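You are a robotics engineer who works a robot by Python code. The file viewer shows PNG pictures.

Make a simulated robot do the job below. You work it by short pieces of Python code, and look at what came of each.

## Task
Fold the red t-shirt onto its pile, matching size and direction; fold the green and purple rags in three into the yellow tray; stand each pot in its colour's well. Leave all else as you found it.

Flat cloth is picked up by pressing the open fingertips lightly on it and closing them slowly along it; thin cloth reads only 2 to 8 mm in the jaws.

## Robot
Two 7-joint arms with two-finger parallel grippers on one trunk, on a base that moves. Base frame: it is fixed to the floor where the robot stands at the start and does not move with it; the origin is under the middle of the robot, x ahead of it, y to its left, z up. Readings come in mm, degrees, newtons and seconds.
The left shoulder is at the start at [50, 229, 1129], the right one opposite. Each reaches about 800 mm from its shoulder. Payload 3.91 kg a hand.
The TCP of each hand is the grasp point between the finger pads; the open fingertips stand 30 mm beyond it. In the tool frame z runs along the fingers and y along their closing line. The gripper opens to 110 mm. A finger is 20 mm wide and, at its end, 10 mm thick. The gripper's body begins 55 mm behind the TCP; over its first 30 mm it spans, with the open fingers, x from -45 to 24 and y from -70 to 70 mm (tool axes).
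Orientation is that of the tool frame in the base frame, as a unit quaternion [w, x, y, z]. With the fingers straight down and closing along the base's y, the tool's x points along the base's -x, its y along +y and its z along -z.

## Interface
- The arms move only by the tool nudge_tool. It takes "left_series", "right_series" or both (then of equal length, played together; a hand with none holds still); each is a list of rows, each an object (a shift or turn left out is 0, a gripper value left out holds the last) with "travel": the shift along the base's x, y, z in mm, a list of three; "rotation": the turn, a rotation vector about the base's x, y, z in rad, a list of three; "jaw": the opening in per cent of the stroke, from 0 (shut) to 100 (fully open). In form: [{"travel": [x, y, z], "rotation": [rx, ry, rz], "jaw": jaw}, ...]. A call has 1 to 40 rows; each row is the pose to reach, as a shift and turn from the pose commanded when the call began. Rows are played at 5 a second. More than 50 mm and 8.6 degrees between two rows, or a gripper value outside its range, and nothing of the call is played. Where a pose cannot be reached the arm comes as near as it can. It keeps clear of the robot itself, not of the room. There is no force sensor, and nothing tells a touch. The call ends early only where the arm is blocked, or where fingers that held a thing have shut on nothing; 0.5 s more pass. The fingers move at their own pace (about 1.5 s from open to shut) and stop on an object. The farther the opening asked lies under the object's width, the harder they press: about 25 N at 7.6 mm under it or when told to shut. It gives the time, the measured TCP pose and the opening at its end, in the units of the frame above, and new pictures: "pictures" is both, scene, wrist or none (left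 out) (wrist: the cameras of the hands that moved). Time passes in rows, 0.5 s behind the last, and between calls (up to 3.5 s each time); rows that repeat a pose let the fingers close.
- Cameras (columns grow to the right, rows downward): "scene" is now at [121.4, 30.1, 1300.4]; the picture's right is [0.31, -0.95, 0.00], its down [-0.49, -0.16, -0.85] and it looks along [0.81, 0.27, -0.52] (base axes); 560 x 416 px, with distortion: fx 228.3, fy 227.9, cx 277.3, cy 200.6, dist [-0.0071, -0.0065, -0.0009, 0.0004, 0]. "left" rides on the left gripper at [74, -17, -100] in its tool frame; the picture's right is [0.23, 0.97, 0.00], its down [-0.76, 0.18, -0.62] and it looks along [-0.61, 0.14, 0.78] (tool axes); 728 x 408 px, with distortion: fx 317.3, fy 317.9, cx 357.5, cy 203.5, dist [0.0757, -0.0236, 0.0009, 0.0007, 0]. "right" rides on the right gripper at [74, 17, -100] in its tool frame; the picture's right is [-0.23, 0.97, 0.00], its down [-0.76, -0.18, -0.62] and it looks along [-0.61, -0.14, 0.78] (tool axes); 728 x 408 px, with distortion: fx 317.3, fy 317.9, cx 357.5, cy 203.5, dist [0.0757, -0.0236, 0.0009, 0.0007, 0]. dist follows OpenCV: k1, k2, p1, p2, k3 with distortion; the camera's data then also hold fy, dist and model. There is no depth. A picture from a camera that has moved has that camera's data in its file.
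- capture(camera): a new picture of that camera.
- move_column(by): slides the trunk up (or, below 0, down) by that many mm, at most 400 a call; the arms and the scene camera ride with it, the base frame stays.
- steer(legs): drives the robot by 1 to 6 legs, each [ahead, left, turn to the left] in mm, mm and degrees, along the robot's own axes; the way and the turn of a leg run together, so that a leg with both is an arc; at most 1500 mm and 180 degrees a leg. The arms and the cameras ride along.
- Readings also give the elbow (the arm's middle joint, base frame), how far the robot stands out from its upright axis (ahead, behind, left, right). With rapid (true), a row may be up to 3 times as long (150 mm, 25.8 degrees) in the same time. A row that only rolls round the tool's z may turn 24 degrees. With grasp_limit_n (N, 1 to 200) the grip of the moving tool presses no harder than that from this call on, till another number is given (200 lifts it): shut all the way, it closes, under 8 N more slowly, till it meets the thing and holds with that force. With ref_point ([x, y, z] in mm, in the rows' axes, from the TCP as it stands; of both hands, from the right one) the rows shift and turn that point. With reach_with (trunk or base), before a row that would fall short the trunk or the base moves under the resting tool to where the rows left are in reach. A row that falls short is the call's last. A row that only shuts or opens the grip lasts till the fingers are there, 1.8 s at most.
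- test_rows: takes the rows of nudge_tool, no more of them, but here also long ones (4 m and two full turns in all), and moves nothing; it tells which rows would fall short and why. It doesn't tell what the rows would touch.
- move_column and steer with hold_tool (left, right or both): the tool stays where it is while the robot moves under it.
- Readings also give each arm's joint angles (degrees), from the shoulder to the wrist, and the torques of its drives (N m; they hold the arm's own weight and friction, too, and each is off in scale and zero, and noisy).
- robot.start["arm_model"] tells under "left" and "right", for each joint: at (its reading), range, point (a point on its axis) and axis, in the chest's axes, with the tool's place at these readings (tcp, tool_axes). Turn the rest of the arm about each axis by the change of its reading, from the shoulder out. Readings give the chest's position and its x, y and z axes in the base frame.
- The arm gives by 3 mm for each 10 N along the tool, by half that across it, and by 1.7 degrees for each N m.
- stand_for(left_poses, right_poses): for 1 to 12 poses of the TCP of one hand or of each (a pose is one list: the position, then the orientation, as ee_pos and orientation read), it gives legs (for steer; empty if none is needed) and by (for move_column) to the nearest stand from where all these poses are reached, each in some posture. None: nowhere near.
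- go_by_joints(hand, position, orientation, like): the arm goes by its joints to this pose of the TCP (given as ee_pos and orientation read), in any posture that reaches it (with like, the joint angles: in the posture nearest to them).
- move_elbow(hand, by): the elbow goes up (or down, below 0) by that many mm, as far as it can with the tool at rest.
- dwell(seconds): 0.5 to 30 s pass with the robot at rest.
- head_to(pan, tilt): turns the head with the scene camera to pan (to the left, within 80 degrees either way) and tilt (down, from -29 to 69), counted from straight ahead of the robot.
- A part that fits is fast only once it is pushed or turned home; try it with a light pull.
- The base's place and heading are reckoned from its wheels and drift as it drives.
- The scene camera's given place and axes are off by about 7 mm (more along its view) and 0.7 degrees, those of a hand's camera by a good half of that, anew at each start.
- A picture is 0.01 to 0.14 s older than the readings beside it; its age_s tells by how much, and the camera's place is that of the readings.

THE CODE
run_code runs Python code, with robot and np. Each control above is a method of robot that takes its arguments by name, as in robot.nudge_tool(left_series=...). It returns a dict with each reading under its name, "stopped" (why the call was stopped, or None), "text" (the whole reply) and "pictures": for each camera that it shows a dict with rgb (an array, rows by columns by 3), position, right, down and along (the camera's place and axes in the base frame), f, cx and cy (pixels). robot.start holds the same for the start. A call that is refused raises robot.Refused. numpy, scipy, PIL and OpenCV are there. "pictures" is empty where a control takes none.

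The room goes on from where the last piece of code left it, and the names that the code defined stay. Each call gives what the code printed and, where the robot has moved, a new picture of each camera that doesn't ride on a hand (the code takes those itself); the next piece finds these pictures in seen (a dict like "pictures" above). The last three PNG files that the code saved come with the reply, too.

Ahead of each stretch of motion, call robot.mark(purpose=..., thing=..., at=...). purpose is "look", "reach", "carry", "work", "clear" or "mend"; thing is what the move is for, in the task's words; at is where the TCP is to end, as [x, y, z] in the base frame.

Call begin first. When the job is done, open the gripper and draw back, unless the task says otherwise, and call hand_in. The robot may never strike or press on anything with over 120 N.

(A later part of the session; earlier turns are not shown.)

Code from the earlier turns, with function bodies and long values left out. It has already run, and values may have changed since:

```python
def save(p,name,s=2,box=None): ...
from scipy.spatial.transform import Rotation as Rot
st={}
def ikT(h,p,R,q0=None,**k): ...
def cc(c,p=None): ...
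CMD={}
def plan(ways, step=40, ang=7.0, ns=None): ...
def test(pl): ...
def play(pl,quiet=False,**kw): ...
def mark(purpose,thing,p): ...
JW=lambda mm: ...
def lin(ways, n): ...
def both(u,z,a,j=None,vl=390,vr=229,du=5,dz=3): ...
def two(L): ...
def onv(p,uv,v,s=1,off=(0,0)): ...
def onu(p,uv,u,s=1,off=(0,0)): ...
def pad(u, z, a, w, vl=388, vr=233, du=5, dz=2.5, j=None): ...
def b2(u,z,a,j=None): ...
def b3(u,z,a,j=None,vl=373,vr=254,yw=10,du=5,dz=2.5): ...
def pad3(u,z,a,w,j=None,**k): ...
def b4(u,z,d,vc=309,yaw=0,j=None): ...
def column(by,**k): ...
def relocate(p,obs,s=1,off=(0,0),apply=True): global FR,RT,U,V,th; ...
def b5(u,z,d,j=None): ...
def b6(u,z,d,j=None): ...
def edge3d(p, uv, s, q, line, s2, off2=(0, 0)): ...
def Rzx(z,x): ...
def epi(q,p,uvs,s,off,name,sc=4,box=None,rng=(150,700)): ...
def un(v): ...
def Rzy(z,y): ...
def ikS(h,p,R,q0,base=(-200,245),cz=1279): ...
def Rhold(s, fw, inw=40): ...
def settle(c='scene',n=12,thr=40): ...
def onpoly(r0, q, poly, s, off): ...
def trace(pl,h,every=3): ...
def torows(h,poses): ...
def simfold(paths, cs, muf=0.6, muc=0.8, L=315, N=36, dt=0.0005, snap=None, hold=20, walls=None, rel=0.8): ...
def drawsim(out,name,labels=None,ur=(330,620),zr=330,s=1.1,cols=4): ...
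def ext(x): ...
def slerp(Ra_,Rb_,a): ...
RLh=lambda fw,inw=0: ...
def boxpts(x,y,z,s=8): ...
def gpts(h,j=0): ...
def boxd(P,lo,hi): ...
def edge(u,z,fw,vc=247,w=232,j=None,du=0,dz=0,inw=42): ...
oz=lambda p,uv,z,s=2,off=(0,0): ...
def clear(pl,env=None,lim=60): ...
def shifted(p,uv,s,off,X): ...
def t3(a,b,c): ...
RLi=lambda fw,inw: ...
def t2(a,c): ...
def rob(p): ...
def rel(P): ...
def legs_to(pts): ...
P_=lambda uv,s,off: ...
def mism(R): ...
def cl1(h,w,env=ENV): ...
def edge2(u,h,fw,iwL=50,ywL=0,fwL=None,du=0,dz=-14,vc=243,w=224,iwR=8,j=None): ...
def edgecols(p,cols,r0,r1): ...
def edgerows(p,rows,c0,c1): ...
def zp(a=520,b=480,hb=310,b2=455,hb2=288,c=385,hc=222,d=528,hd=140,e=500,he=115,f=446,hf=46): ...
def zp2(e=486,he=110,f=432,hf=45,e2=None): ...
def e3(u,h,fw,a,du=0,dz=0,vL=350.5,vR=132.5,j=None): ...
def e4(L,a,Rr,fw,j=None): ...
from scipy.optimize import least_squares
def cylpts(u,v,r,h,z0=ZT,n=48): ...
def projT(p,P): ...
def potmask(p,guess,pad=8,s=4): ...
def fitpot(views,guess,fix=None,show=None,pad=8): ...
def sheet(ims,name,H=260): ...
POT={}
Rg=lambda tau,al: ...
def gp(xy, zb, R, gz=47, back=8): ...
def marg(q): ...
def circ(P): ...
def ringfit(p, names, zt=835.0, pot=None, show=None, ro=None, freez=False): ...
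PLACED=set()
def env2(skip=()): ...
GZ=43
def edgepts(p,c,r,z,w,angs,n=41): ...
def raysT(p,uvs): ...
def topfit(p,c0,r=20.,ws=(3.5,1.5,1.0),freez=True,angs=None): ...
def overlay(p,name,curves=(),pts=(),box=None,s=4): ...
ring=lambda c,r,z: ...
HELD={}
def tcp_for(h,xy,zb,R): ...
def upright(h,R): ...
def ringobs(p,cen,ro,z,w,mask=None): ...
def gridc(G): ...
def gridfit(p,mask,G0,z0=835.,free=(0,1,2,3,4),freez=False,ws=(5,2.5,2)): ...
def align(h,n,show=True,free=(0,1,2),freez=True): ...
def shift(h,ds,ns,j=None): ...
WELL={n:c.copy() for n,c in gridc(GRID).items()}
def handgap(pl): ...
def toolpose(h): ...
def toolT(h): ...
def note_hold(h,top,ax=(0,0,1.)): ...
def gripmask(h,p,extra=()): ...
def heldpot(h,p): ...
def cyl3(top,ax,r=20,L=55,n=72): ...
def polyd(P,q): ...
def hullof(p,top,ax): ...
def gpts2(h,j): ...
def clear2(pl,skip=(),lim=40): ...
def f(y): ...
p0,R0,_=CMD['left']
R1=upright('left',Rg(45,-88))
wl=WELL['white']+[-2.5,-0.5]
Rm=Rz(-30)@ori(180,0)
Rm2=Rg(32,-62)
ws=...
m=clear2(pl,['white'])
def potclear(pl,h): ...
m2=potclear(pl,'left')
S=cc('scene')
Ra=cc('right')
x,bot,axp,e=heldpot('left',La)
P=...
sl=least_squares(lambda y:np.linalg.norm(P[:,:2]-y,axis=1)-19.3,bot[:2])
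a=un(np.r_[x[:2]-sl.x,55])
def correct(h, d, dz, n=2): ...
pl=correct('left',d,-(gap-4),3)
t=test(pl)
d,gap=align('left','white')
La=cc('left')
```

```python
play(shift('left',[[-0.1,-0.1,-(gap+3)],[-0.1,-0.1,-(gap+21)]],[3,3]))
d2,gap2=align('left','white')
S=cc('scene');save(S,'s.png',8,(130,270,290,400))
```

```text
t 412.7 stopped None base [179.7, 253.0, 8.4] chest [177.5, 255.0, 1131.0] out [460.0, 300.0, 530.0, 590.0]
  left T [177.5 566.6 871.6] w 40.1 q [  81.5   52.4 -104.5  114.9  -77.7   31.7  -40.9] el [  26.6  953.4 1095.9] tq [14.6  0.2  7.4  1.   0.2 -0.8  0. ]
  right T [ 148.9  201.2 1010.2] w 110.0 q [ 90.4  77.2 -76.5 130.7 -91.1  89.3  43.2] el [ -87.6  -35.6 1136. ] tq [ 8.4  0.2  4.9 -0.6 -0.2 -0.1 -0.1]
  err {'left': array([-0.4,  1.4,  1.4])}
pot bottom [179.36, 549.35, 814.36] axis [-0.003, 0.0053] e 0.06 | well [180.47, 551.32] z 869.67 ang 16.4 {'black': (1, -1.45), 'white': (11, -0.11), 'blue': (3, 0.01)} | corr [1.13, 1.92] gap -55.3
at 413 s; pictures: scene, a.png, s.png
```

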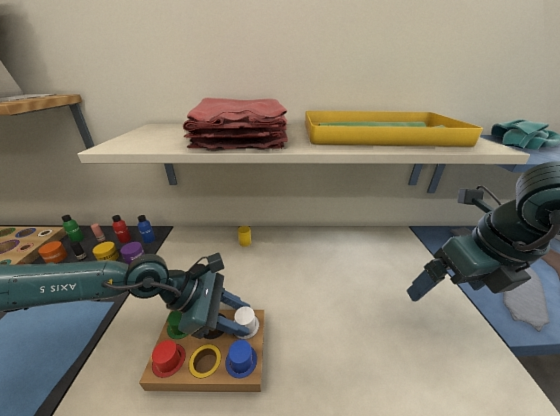

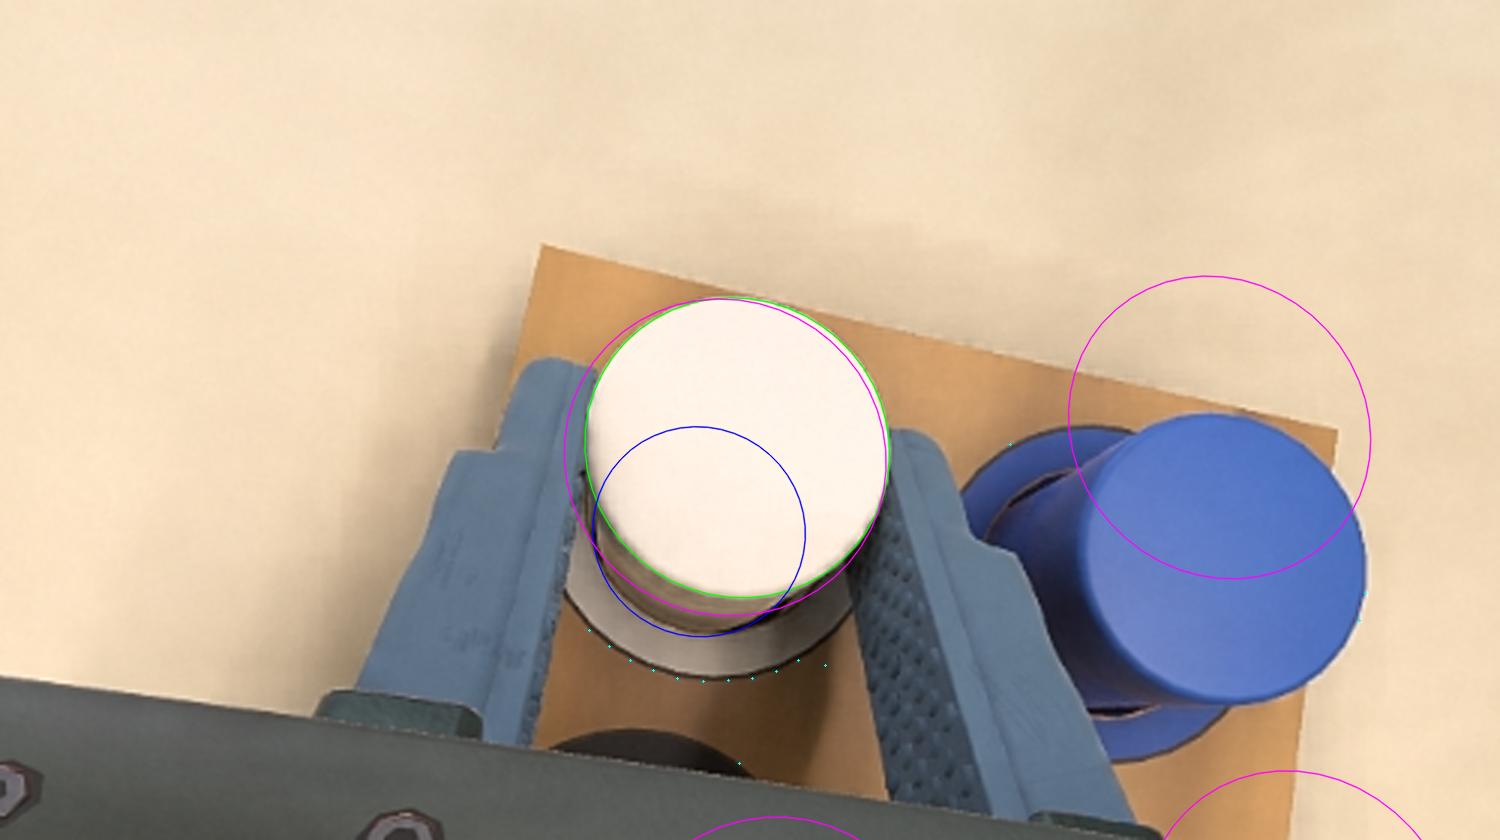

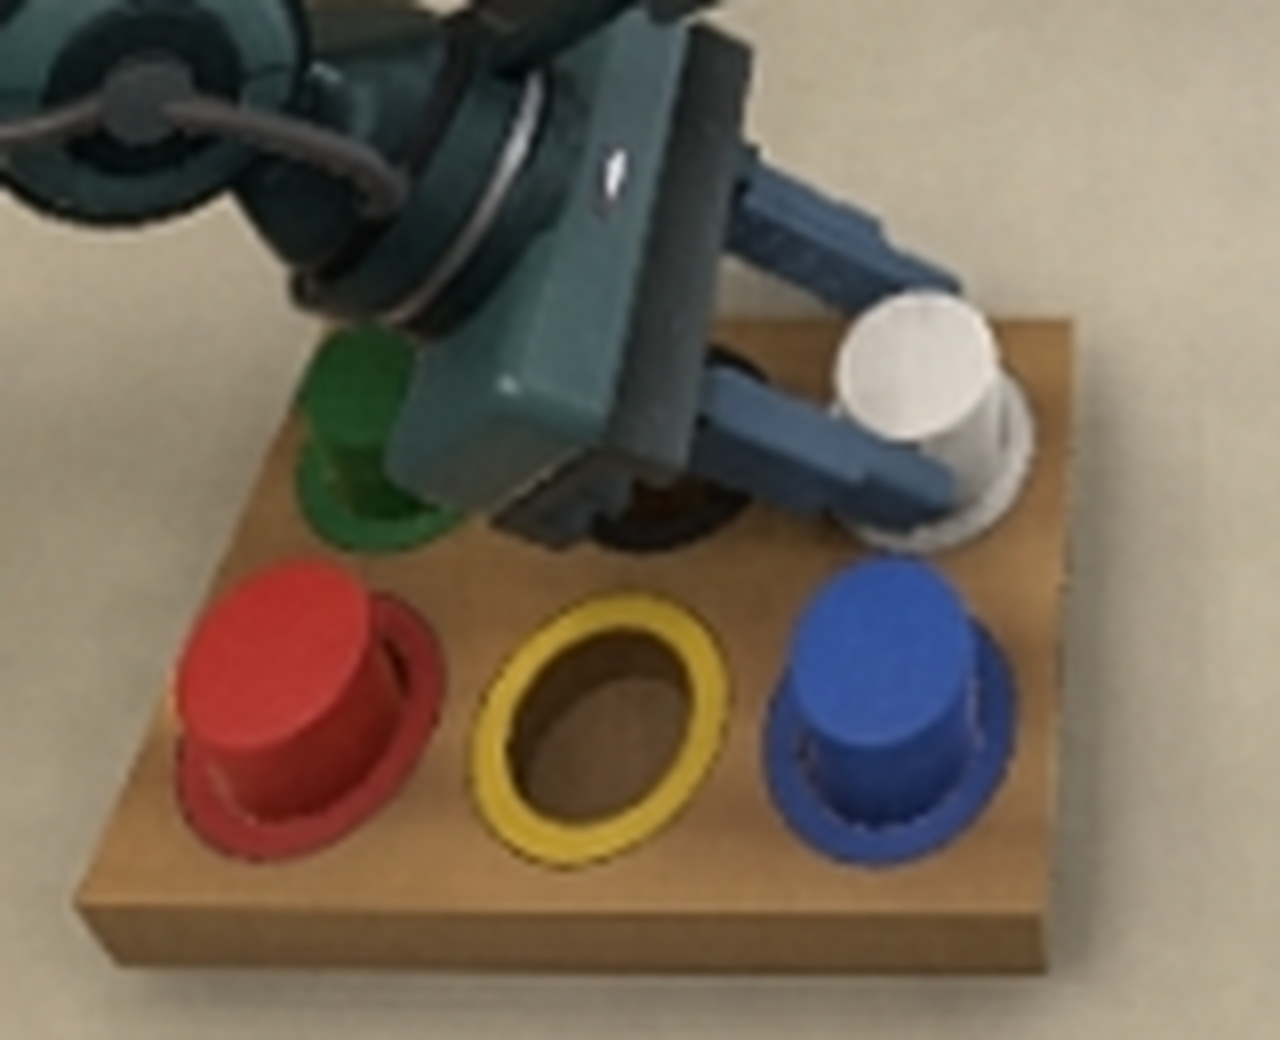

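```python
p0,R0,_=CMD['left']
mark('clear','white pot',p0+[0,5,45])
play(lin({'left':[(p0+[0,0,-2.5],R0,None),(p0+[0,0,-2.5],R0,JW(48))]},[1,1]),quiet=True);PLACED.add('white')
GRID=np.array([111.4,616.5,0.,67.26,29.31]);WELL=gridc(GRID)
RL=Rg(24,-45);g=gp(POT['black'][:2]+[-3,-2],801,RL,GZ)
ws=[(p0+[0,3,38],R0,JW(50)),([250,650,922],slerp(R0,RL,0.6),JW(62)),(g-RL[:,2]*42+[0,0,2],RL,JW(64))]
pl=plan({'left':ws},step=26,ang=7,ns=[2,0,0])
t=test(pl);m=clear2(pl,['white']);trace(pl,'left',3)
if 'every row' in t['text'] and m>=9:
    mark('reach','black pot',g)
    play(pl);La=cc('left')
    x,E,e=topfit(La,[*(POT['black'][:2]+[-3,-2]),857],ws=(5,2,1));print(x.round(1),e)
    overlay(La,'a.png',[(ring(x,20,x[2]),(0,255,0))],E,box=(120,0,620,280),s=3)
```

```text
11 rows: every row is in reach
left {'shelf': (28, 11), 'block': (28, 1), 'blue': (13, 1), 'black': (23, 10)}
3 [  88.   54. -104.  118.  -79.   37.  -29.] 0.0 el [  22.  960. 1121.] wr [ 164.  704. 1052.]
6 [  94.   56. -105.  113.  -82.   44.  -16.] 0.0 el [  14.  967. 1139.] wr [ 194.  734. 1076.]
9 [  97.   55. -107.  105.  -86.   49.   -6.] 0.0 el [  17.  964. 1148.] wr [ 224.  755. 1084.]
11 [  97.   54. -109.  100.  -88.   52.    0.] 0.0 el [  25.  957. 1150.] wr [ 245.  765. 1078.]
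t 416.2 stopped None base [179.7, 253.0, 8.4] chest [177.4, 255.1, 1131.6] out [580.0, 300.0, 540.0, 590.0]
  left T [298.9 711.8 905.9] w 65.2 q [  98.6   53.5 -111.   100.2  -88.7   51.1    0.9] el [  23.   958.1 1154.1] tq [16.2 -1.4  7.4 -0.5 -0.  -0.5  0. ]
  right T [ 148.9  201.1 1010.2] w 110.0 q [ 90.3  77.2 -76.6 130.7 -91.2  89.2  43.2] el [ -87.8  -36.4 1136.9] tq [ 8.5  0.1  5.  -0.8 -0.2 -0.1 -0.1]
  err {'left': array([-0.4,  1.8,  1.4])}
[317.1 687.4 856.1] 0.040534500941095786
at 416 s; pictures: scene, a.png
```

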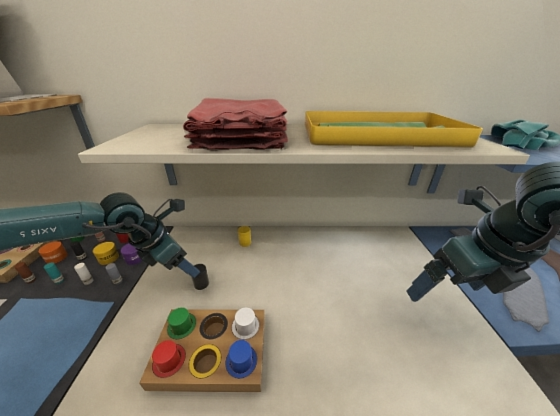

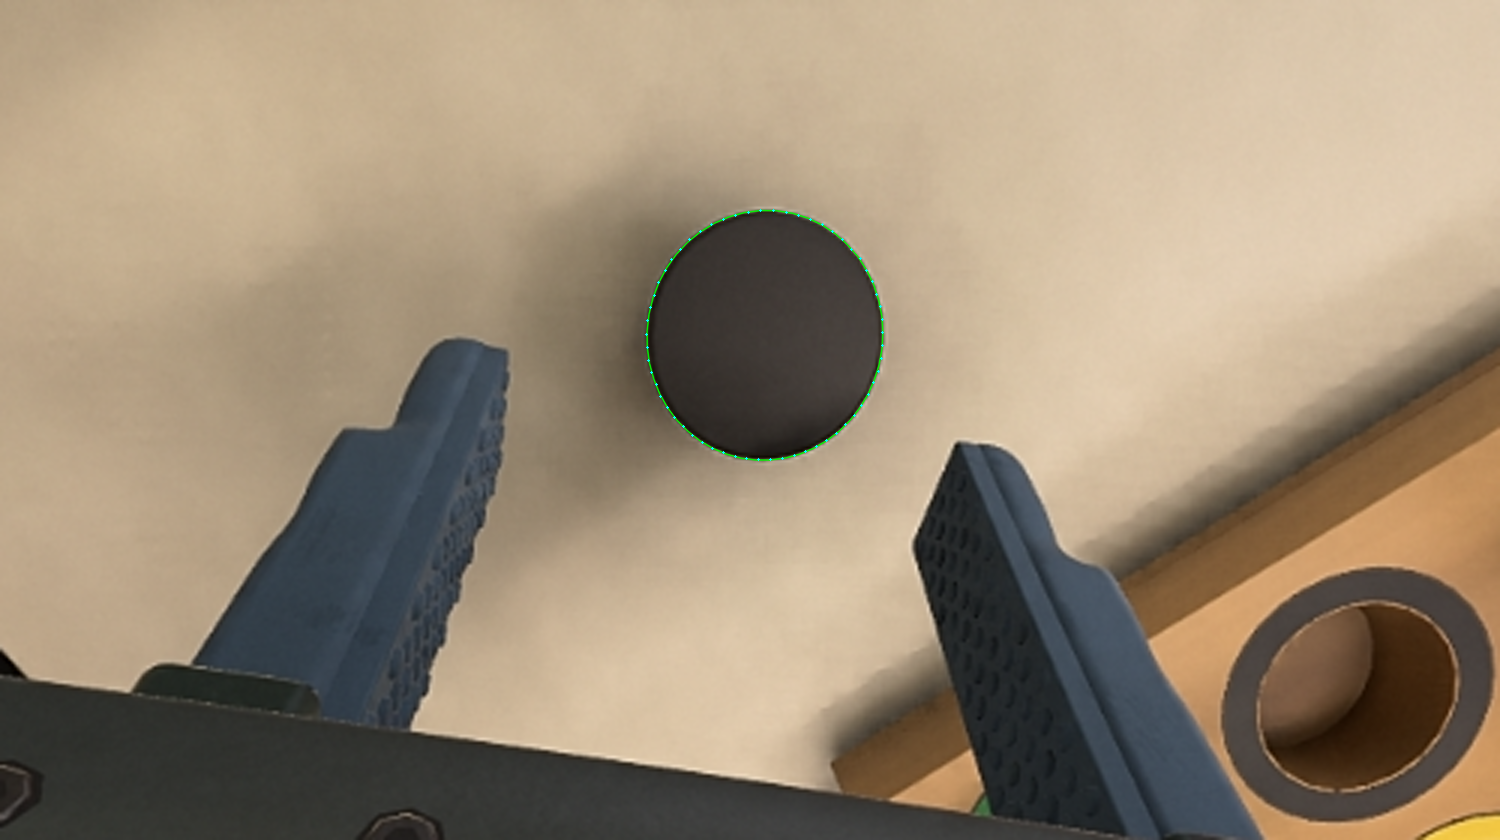

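```python
err=toolT('left')[0]-CMD['left'][0];g=gp(x[:2],x[2]-56,RL,GZ)-err*0.8
pl=plan({'left':[(g,RL,JW(56))]},step=12);t=test(pl);assert 'every row' in t['text']
r=play(pl,quiet=True);assert not r['stopped']
play({'left':[(g,RL,0)]},grasp_limit_n=15)
La=cc('left');x,E,e=topfit(La,x,ws=(2.5,1.2,0.8));print(x.round(2),e);note_hold('left',x)
overlay(La,'b.png',[(ring(x,20,x[2]),(0,255,0)),(ring(x,19.3,x[2]-55),(0,0,255))],E,box=(290,100,430,240),s=6)
R0=CMD['left'][1];wl=WELL['black']
for al in(-45,-60,-75,-90):
    R1=upright('left',Rg(24,al));print(al,ikT('left',tcp_for('left',wl,811,R1),R1)[0].round(0),end=' ');clear2({'left':[(tcp_for('left',wl,811,R1),R1,JW(48))]},['black'])
R1=upright('left',Rg(24,-60));err=toolT('left')[0]-CMD['left'][0]
ws=[(tcp_for('left',(305,682),828,R0),R0,None),(tcp_for('left',(255,650),858,R1),R1,None),(tcp_for('left',wl+[18,2],860,R1),R1,None),(tcp_for('left',wl,845,R1)-err,R1,None)]
pl=plan({'left':ws},step=24,ang=7,ns=[2,0,0,3])
t=test(pl);m=clear2(pl,['black']);m2=potclear(pl,'left')
if 'every row' in t['text'] and m>=15 and m2>=7 and 38<st['left_width']<41:
    mark('carry','black pot',tcp_for('left',wl,811,R1))
    play(pl)
    d,gap=align('left','black')
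```

```text
4 rows: every row is in reach
t 418.6 stopped None base [179.7, 253.0, 8.4] chest [177.3, 255.1, 1131.6] out [590.0, 300.0, 520.0, 590.0]
  left T [310.3 693.6 863.7] w 39.8 q [  93.2   48.5 -111.7   95.7  -92.1   46.4    3.3] el [  44.6  939.6 1136. ] tq [17.6 -0.8  7.2 -0.2 -0.1 -0.4  0.1]
  right T [ 148.9  201.1 1010.2] w 110.0 q [ 90.3  77.2 -76.6 130.7 -91.2  89.2  43.2] el [ -87.8  -36.4 1136.9] tq [ 8.3  0.2  4.9 -0.6 -0.2 -0.1 -0.1]
  err {'left': array([-0.7,  1.3,  1.7])}
[317.3 687.5 856. ] 0.04306387524898447
-45 [  91.   52. -110.  128. -118.   56.   39.] left {'block': (7, 1), 'red': (39, 1), 'green': (9, 1), 'blue': (36, 1), 'white': (18, 1)}
-60 [  94.   53. -113.  125. -107.   49.   16.] left {'block': (7, 1), 'red': (39, 1), 'green': (18, 1), 'blue': (36, 1), 'white': (26, 1)}
-75 [  95.   53. -113.  120.  -94.   48.   -9.] left {'block': (7, 1), 'red': (39, 1), 'green': (24, 1), 'blue': (39, 1), 'white': (33, 1)}
-90 [  93.   52. -110.  115.  -84.   52.  -32.] left {'block': (7, 1), 'red': (32, 1), 'green': (31, 1)}
11 rows: every row is in reach
left {'shelf': (36, 3), 'block': (39, 11), 'green': (37, 11), 'white': (35, 11)}
pot {'block': (8, 11), 'blue': (55, 11), 'red': (57, 11), 'green': (27, 7), 'white': (26, 11)}
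t 421.2 stopped None base [179.7, 253.0, 8.4] chest [177.5, 255.2, 1130.7] out [450.0, 300.0, 530.0, 590.0]
  left T [173.8 624.3 907.6] w 39.8 q [ 101.    53.5 -113.   126.5 -101.6   51.7   15.8] el [  22.   958.  1161.1] tq [13.9 -0.4  7.  -0.1 -0.  -0.5  0. ]
  right T [ 149.   201.2 1010.2] w 110.0 q [ 92.1  77.2 -78.3 130.7 -90.9  89.   43.2] el [ -87.8  -36.6 1137.9] tq [ 8.4 -0.2  4.9 -0.6 -0.2 -0.1 -0.1]
  err {'left': array([-0.5,  1.3,  1.6])}
pot bottom [179.67, 617.29, 845.33] axis [-0.0123, -0.0062] e 0.08 | well [178.57, 618.56] z 833.71 ang -0.05 {'green': (12, 0.08), 'black': (11, -0.01), 'white': (33, 0.01), 'red': (6, 0.01), 'yellow': (11, 0.0), 'blue': (32, 0.05)} | corr [-0.98, 1.34] gap 11.6
at 421 s; pictures: scene, b.png, a.png
```

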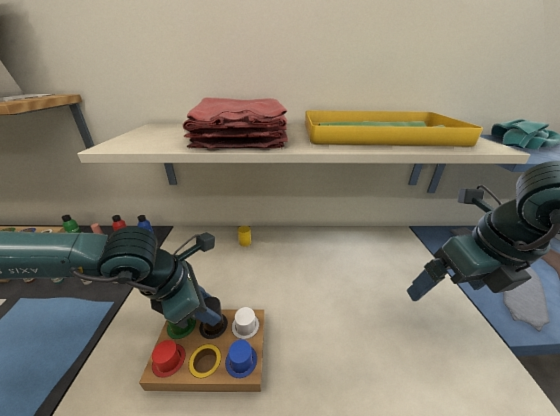

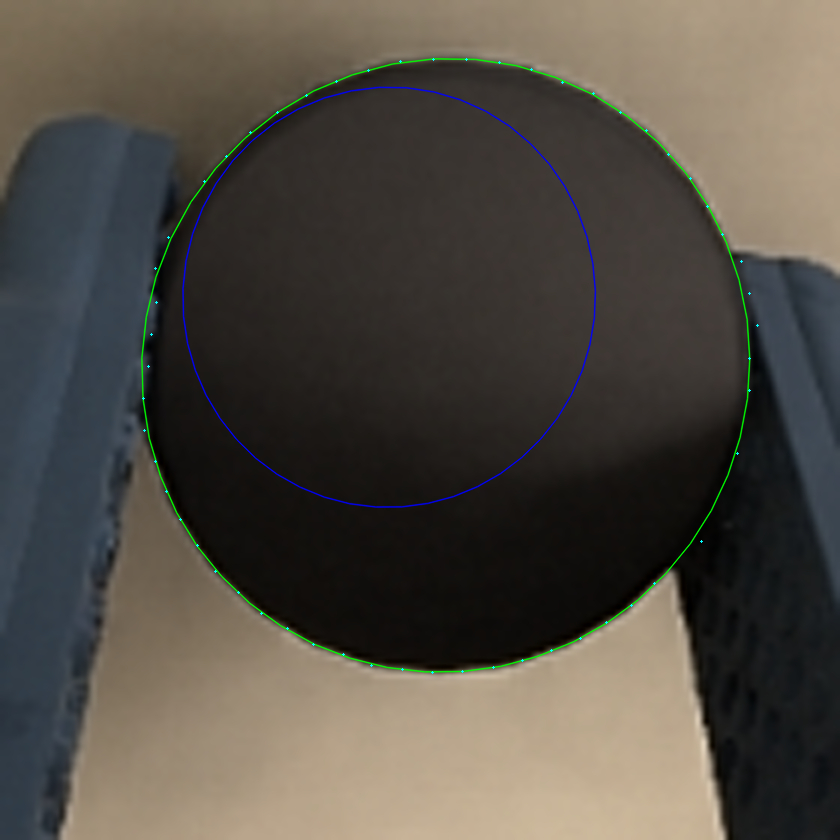

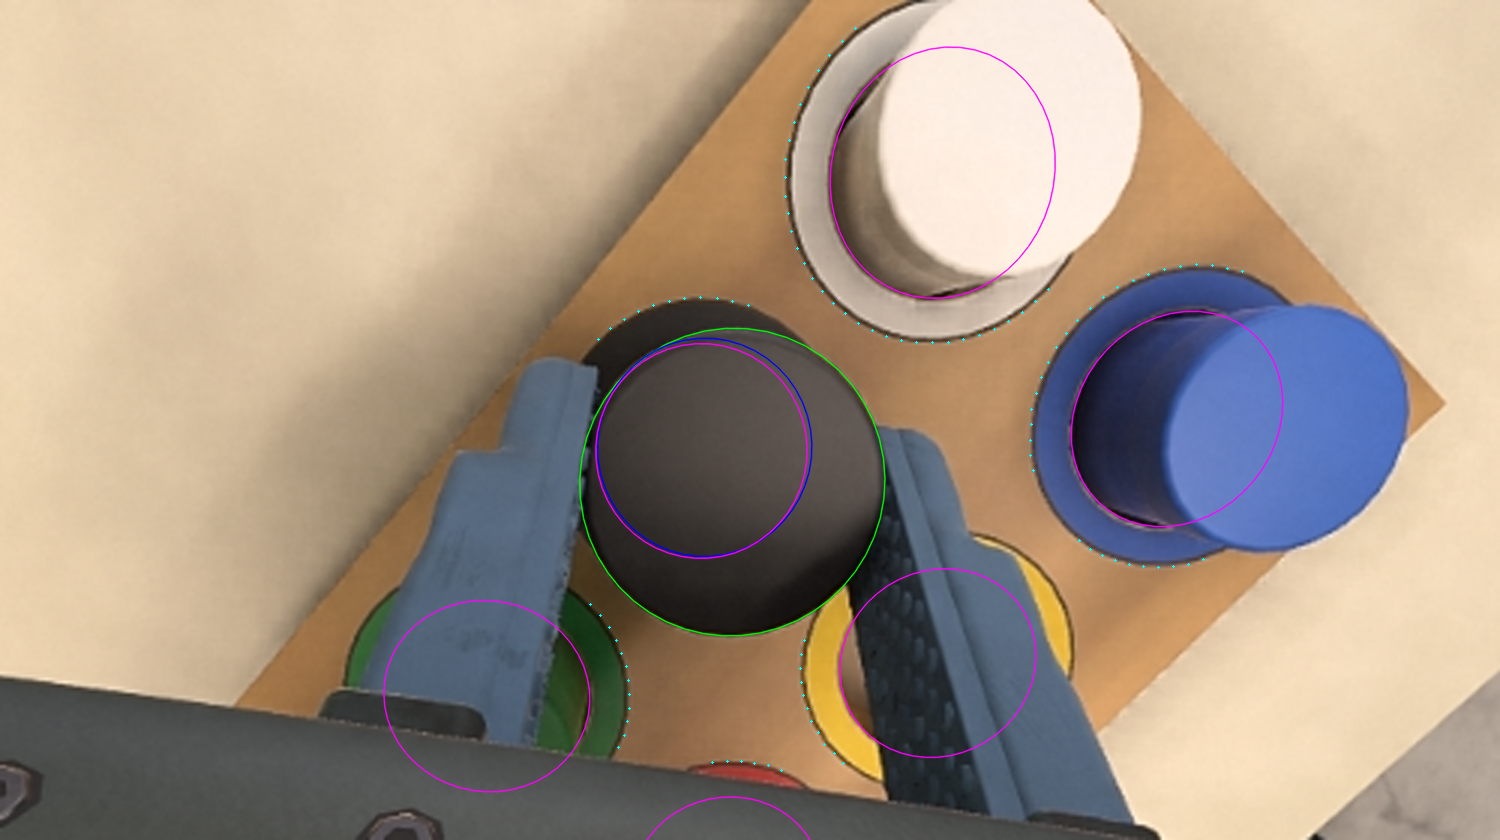

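```python
d=d+(toolT('left')[1]@HELD['left']['ax'])[:2]*10
play(correct('left',d,-(gap-3.5),2),quiet=True)
d,gap=align('left','black',show=False)
if np.linalg.norm(d)<1.3 and 1<gap<6:
    play(shift('left',[[d[0],d[1],-(gap-1.5)],[d[0],d[1],-(gap+4)],[d[0],d[1],-(gap+21)]],[1,2,3]))
    align('left','black')
```

```text
pot bottom [178.62, 618.69, 837.27] axis [-0.0003, 0.0003] e 0.08 | well [178.91, 618.22] z 833.38 ang -0.1 {'green': (9, 0.02), 'black': (15, -0.03), 'white': (31, -0.0), 'yellow': (10, -0.06), 'blue': (37, 0.04)} | corr [0.29, -0.47] gap 3.9
t 423.5 stopped None base [179.7, 253.0, 8.4] chest [177.5, 255.2, 1130.6] out [450.0, 300.0, 530.0, 590.0]
  left T [173.4 625.2 874.9] w 39.8 q [  96.2   53.  -114.6  124.8 -106.4   48.4   16.5] el [  25.9  956.5 1143.8] tq [13.6 -0.7  6.9 -0.1 -0.2 -0.6  0.1]
  right T [ 148.9  201.1 1010.2] w 110.0 q [ 92.1  77.2 -78.3 130.7 -90.9  89.   43.2] el [ -87.8  -36.6 1137.9] tq [ 8.5 -0.2  4.8 -0.8 -0.2 -0.1 -0.1]
  err {'left': array([-0.8,  1. ,  1.9])}
pot bottom [178.59, 617.61, 812.36] axis [-0.0012, 0.0033] e 0.14 | well [178.61, 617.78] z 834.07 ang -0.05 {'green': (2, 0.04), 'black': (18, -0.04), 'white': (28, -0.02), 'yellow': (14, -0.04), 'blue': (37, 0.02)} | corr [0.04, 0.13] gap -21.7
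at 424 s; pictures: scene, a.png
```

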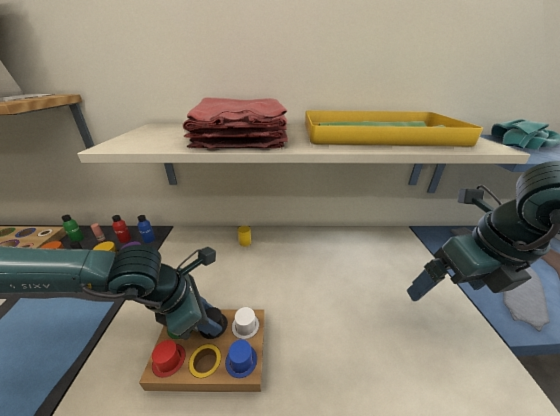

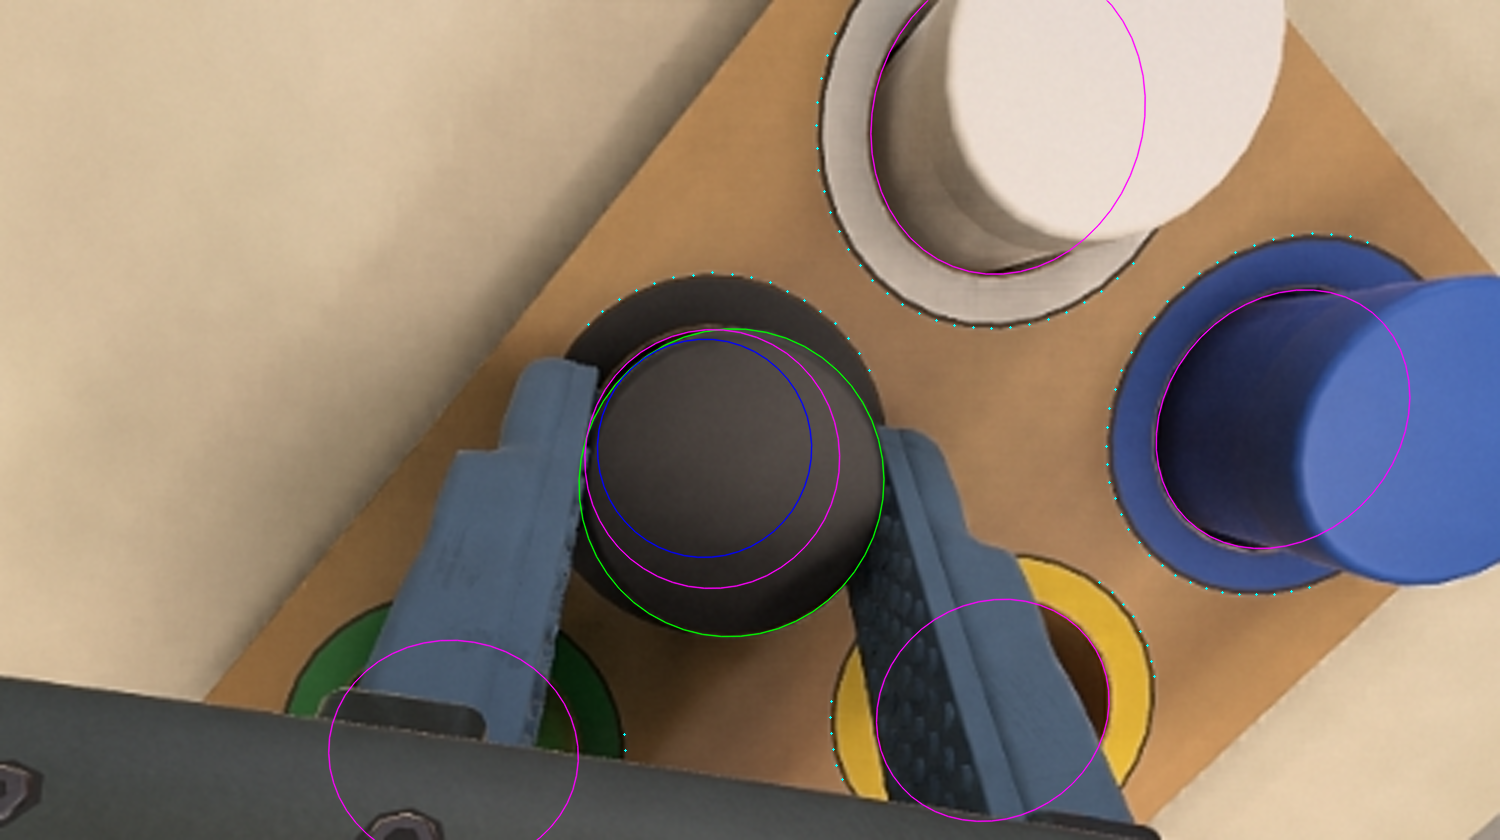

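```python
p0,R0,_=CMD['left']
mark('clear','black pot',p0+[0,5,45])
play(lin({'left':[(p0+[0,0,-2.5],R0,None),(p0+[0,0,-2.5],R0,JW(48))]},[1,1]),quiet=True);PLACED.add('black')
RL=Rg(35,-22);ye=POT['yellow'][:2]+[-4,-6];g=gp(ye,800,RL,GZ)
for al in(-50,-65,-80,-95):
    R1=Rg(35,al);gg=gp(WELL['yellow'],811,R1,GZ);print(al,ikT('left',gg,R1)[0].round(0),end=' ');clear2({'left':[(gg,R1,JW(47))]},['yellow'])
ws=[(p0+[2,2,36],R0,JW(50)),([290,628,905],slerp(R0,RL,0.7),JW(62)),(g-RL[:,2]*42+[0,0,0],RL,JW(64))]
pl=plan({'left':ws},step=30,ang=7,ns=[2,0,0])
t=test(pl);m=clear2(pl,['black']);trace(pl,'left',3)
if 'every row' in t['text'] and m>=15:
    mark('reach','yellow pot',g)
    play(pl);La=cc('left')
    x,E,e=topfit(La,[*ye,856],ws=(5,2,1));print(x.round(1),e)
    overlay(La,'a.png',[(ring(x,20,x[2]),(0,255,0))],E,box=(120,0,620,280),s=3)
```

```text
-50 [  84.   65. -111.  143. -138.   48.   43.] left {'block': (7, 1), 'red': (7, 1), 'green': (37, 1), 'blue': (20, 1), 'black': (15, 1)}
-65 [  91.   66. -117.  138. -119.   38.   15.] left {'block': (7, 1), 'red': (15, 1), 'green': (31, 1), 'blue': (28, 1), 'black': (12, 1)}
-80 [  92.   65. -117.  132.  -96.   37.  -17.] left {'block': (7, 1), 'red': (21, 1), 'green': (27, 1), 'blue': (35, 1), 'black': (9, 1)}
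-95 [  87.   63. -109.  126.  -80.   45.  -43.] left {'block': (7, 1), 'red': (23, 1), 'green': (29, 1), 'blue': (37, 1), 'black': (9, 1)}
12 rows: every row is in reach
left {'shelf': (33, 9), 'block': (30, 1), 'green': (27, 1), 'yellow': (19, 12), 'white': (27, 3)}
3 [  99.   54. -112.  125. -104.   51.   22.] 0.0 el [  22.  959. 1156.] wr [ 138.  692. 1079.]
6 [  96.   46. -109.  109. -112.   49.   40.] 0.0 el [  55.  929. 1146.] wr [ 205.  681. 1066.]
9 [  93.   36. -107.   89. -107.   46.   35.] 0.0 el [  88.  887. 1138.] wr [ 279.  668. 1059.]
12 [  89.   23. -104.   64. -100.   44.   27.] 0.0 el [ 119.  822. 1119.] wr [ 352.  645. 1051.]
t 427.2 stopped None base [179.7, 253.0, 8.4] chest [177.3, 255.3, 1128.9] out [720.0, 300.0, 400.0, 590.0]
  left T [451.8 605.1 896.6] w 65.2 q [  90.    22.9 -105.6   65.3 -100.7   43.8   29. ] el [ 118.1  822.3 1123.2] tq [22.9  0.5  6.4 -0.6 -0.3 -0.6  0.1]
  right T [ 148.9  201.3 1010.3] w 110.0 q [ 92.3  77.1 -78.1 130.6 -90.6  89.2  43.2] el [ -87.5  -35.6 1137.1] tq [ 8.1  0.3  4.8 -0.7 -0.2 -0.1 -0.1]
  err {'left': array([-1.8,  1.2,  1.2])}
[488.4 588.5 856.1] 0.0503059417173759
at 427 s; pictures: scene, a.png
```

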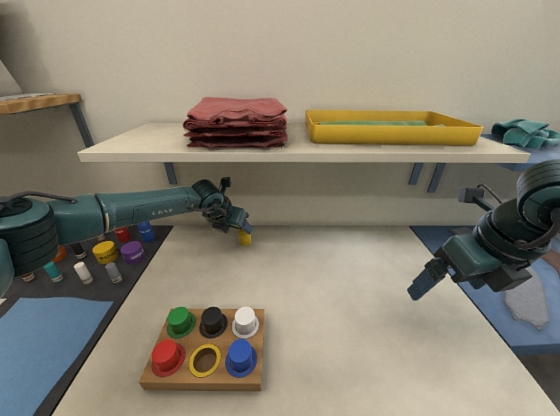

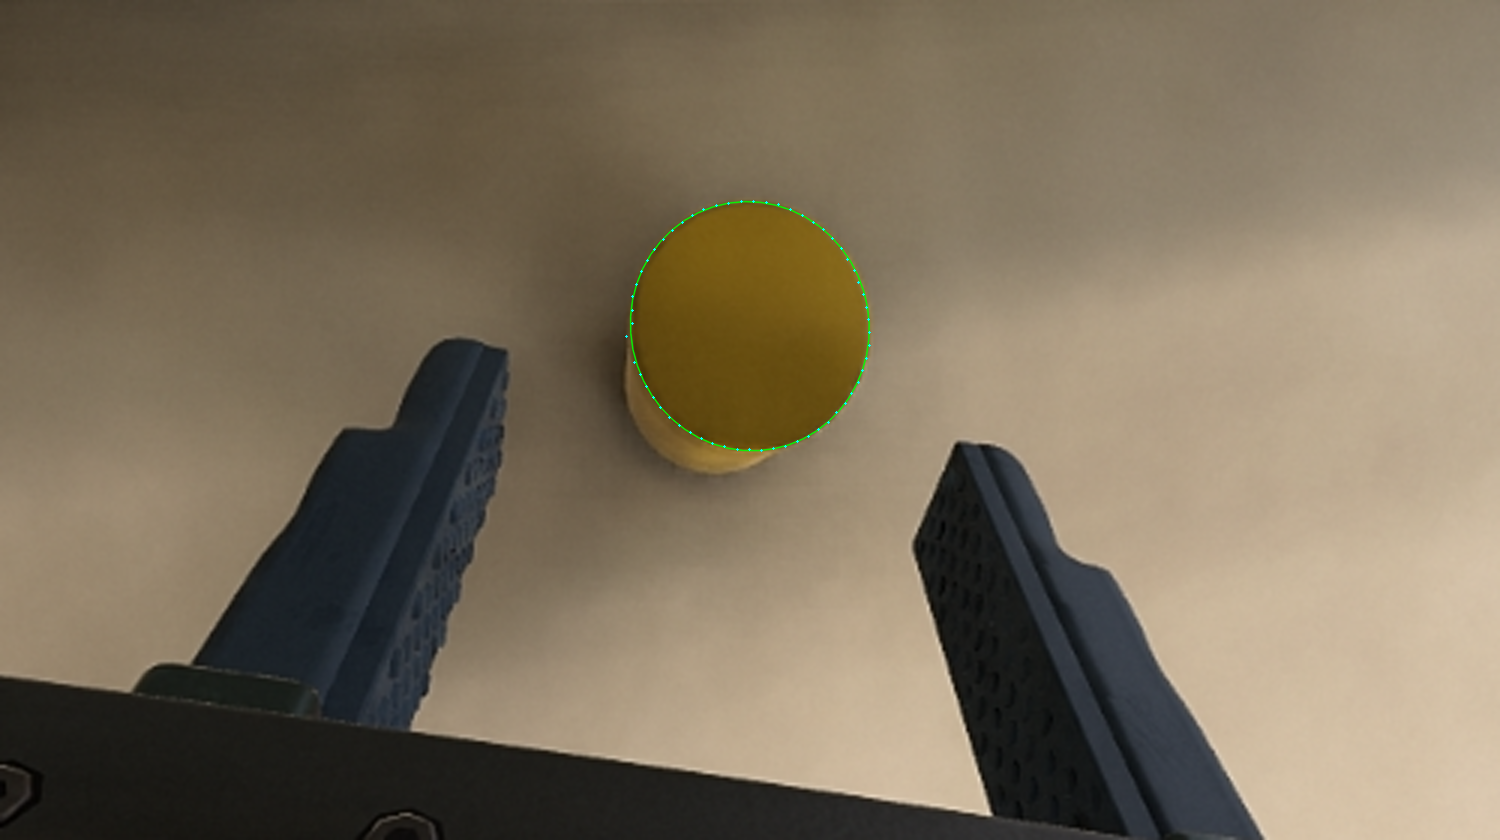

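```python
err=toolT('left')[0]-CMD['left'][0];g=gp(x[:2],x[2]-56,RL,GZ)-err*0.7
pl=plan({'left':[(g,RL,JW(56))]},step=12);t=test(pl);assert 'every row' in t['text']
r=play(pl,quiet=True);assert not r['stopped']
play({'left':[(g,RL,0)]},grasp_limit_n=15)
La=cc('left');x,E,e=topfit(La,x,ws=(2.5,1.2,0.8));print(x.round(2),e);note_hold('left',x)
overlay(La,'b.png',[(ring(x,20,x[2]),(0,255,0)),(ring(x,19.3,x[2]-55),(0,0,255))],E,box=(290,90,430,230),s=6)
R0=CMD['left'][1];wl=WELL['yellow']+[0,1.5];R1=upright('left',Rg(35,-70));Rm=slerp(R0,R1,0.65);err=np.array([-0.5,1.3,1.6])
ws=[(tcp_for('left',(470,592),822,R0),R0,None),(tcp_for('left',(350,606),846,R0),R0,None),(tcp_for('left',(225,616),882,Rm),Rm,None),(tcp_for('left',wl+[14,0],884,R1),R1,None),(tcp_for('left',wl,868,R1)-err,R1,None),(tcp_for('left',wl,846,R1)-err,R1,None)]
pl=plan({'left':ws},step=32,ang=7,ns=[2,0,0,0,2,2])
t=test(pl);m=clear2(pl,['yellow']);m2=potclear(pl,'left');trace(pl,'left',4)
if 'every row' in t['text'] and m>=15 and m2>=7 and 38<st['left_width']<41:
    mark('carry','yellow pot',tcp_for('left',wl,811,R1))
    play(pl)
    d,gap=align('left','yellow')
```

```text
4 rows: every row is in reach
t 429.8 stopped None base [179.7, 253.0, 8.4] chest [177.4, 255.2, 1128.9] out [740.0, 300.0, 360.0, 590.0]
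  left T [476.5 593.4 861.9] w 39.8 q [  84.5   15.7 -104.    51.4  -97.5   41.1   21.1] el [ 127.3  784.5 1095. ] tq [23.3 -0.1  5.7 -0.8 -0.2 -0.6  0. ]
  right T [ 148.8  201.1 1010.2] w 110.0 q [ 92.3  77.2 -78.1 130.6 -90.6  89.2  43.2] el [ -87.6  -35.6 1136. ] tq [ 8.6 -0.2  4.8 -0.7 -0.2 -0.1 -0.1]
  err {'left': array([-1.5,  1. ,  1.6])}
[489.6 588.8 855.7] 0.05310350268887376
19 rows: every row is in reach
left {'red': (36, 19), 'blue': (39, 19), 'black': (39, 19)}
pot {'block': (9, 19), 'green': (32, 13), 'red': (27, 17), 'blue': (28, 19), 'white': (34, 13), 'black': (17, 12)}
4 [  92.   30. -107.   81. -109.   45.   41.] 0.0 el [ 105.  857. 1131.] wr [ 302.  645. 1052.]
8 [  97.   47. -108.  112. -113.   47.   41.] 0.0 el [  51.  933. 1152.] wr [ 197.  680. 1080.]
12 [ 101.   61. -109.  128.  -99.   45.   12.] 0.0 el [  -8.  981. 1155.] wr [ 130.  720. 1099.]
16 [ 101.   70. -111.  140.  -96.   45.    0.] 0.0 el [ -48. 1003. 1146.] wr [  72.  732. 1094.]
19 [  96.   69. -114.  139. -105.   41.    3.] 0.0 el [ -43. 1001. 1135.] wr [  67.  732. 1061.]
t 434.0 stopped None base [179.7, 253.0, 8.4] chest [177.4, 255.2, 1130.7] out [450.0, 300.0, 580.0, 590.0]
  left T [105.9 630.8 907.3] w 39.8 q [ 100.6   68.2 -118.9  139.6 -106.4   39.4    4.3] el [ -43.  1001.4 1145. ] tq [ 9.8 -1.1  6.1  1.  -0.1 -0.7  0.1]
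  right T [ 148.9  201.2 1010.2] w 110.0 q [ 92.1  77.2 -78.3 130.7 -90.9  88.9  43.2] el [ -87.7  -36.6 1138. ] tq [ 8.2 -0.3  5.  -0.7 -0.2 -0.1 -0.1]
  err {'left': array([-0.7,  1.2,  1.7])}
pot bottom [111.96, 618.15, 846.3] axis [-0.0162, 0.0] e 0.07 | well [110.58, 617.16] z 834.87 ang -0.12 {'green': (13, 0.09), 'black': (19, -0.06), 'white': (28, 0.01), 'red': (11, -0.05), 'yellow': (8, -0.01), 'blue': (29, 0.03)} | corr [-1.22, -0.98] gap 11.4
at 434 s; pictures: scene, b.png, a.png
```

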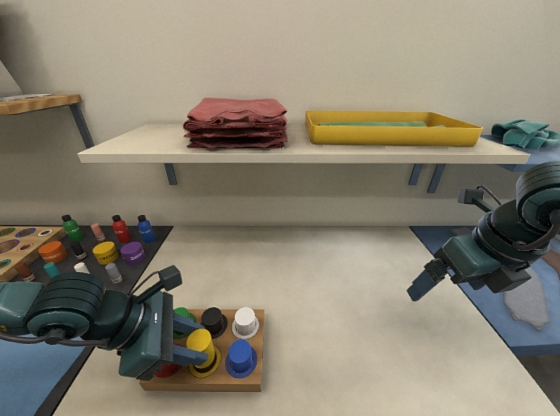

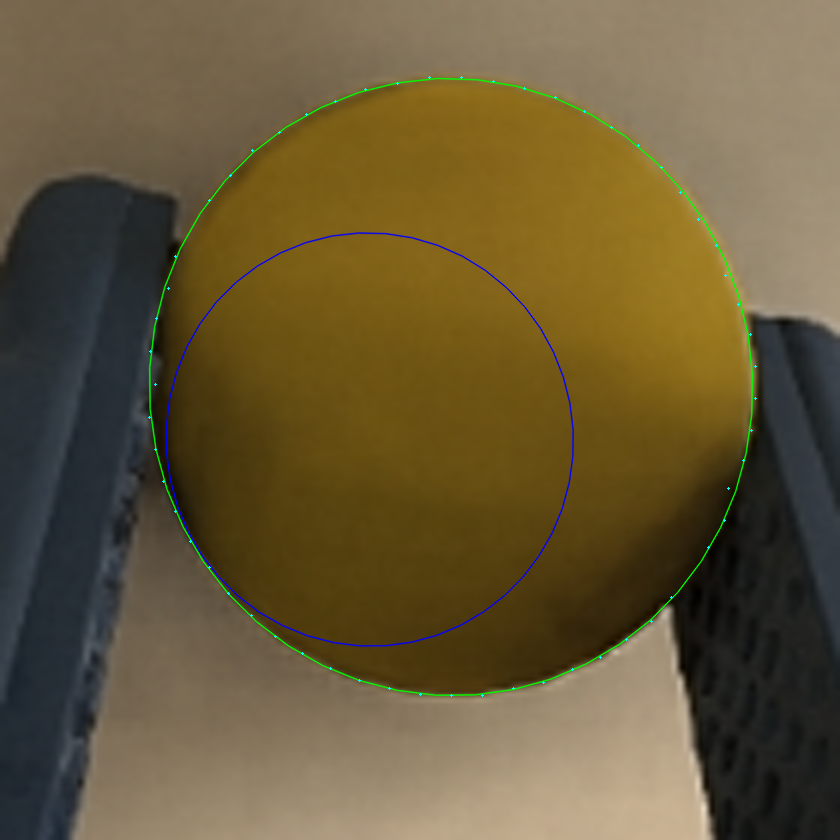

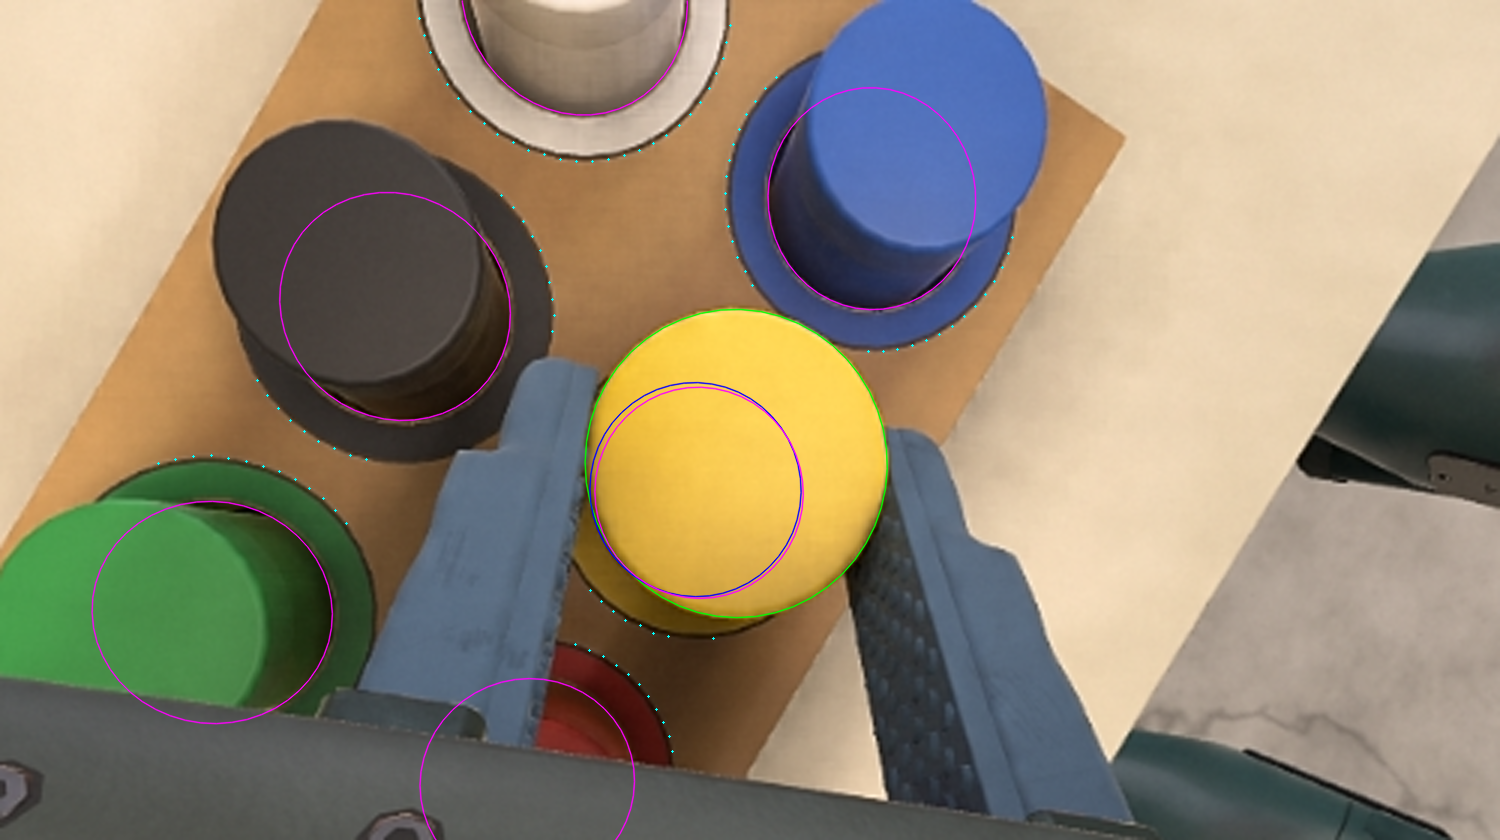

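```python
d=d+(toolT('left')[1]@HELD['left']['ax'])[:2]*10
play(correct('left',d,-(gap-3.5),2),quiet=True)
d,gap=align('left','yellow',show=False)
if np.linalg.norm(d)<1.3 and 1<gap<6:
    play(shift('left',[[d[0],d[1],-(gap-1.5)],[d[0],d[1],-(gap+4)],[d[0],d[1],-(gap+21)]],[1,2,3]))
    align('left','yellow')
```

```text
pot bottom [111.01, 617.26, 838.42] axis [-0.0011, -0.0016] e 0.07 | well [110.2, 617.3] z 834.82 ang -0.06 {'green': (14, 0.08), 'black': (21, -0.06), 'white': (25, -0.0), 'red': (4, -0.12), 'yellow': (6, 0.06), 'blue': (29, 0.05)} | corr [-0.8, 0.05] gap 3.6
t 436.5 stopped None base [179.7, 253.0, 8.4] chest [177.3, 255.1, 1130.7] out [450.0, 300.0, 570.0, 590.0]
  left T [104.5 629.6 874.7] w 39.8 q [  94.7   66.3 -120.3  137.2 -113.    36.2    6.4] el [ -33.6  996.9 1131.8] tq [10.3 -0.8  5.8  1.1 -0.1 -0.8  0.1]
  right T [ 148.8  201.1 1010.2] w 110.0 q [ 92.1  77.2 -78.3 130.7 -90.9  88.9  43.2] el [ -87.7  -36.6 1138. ] tq [ 8.4 -0.2  4.9 -0.6 -0.2 -0.1 -0.1]
  err {'left': array([-0.9,  1. ,  1.6])}
pot bottom [109.6, 616.98, 813.49] axis [0.0001, -0.0001] e 0.06 | well [110.13, 616.76] z 834.41 ang -0.06 {'green': (16, 0.05), 'black': (26, -0.06), 'white': (14, -0.01), 'red': (4, -0.09), 'yellow': (10, 0.05), 'blue': (34, 0.02)} | corr [0.53, -0.22] gap -20.9
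at 436 s; pictures: scene, a.png
```

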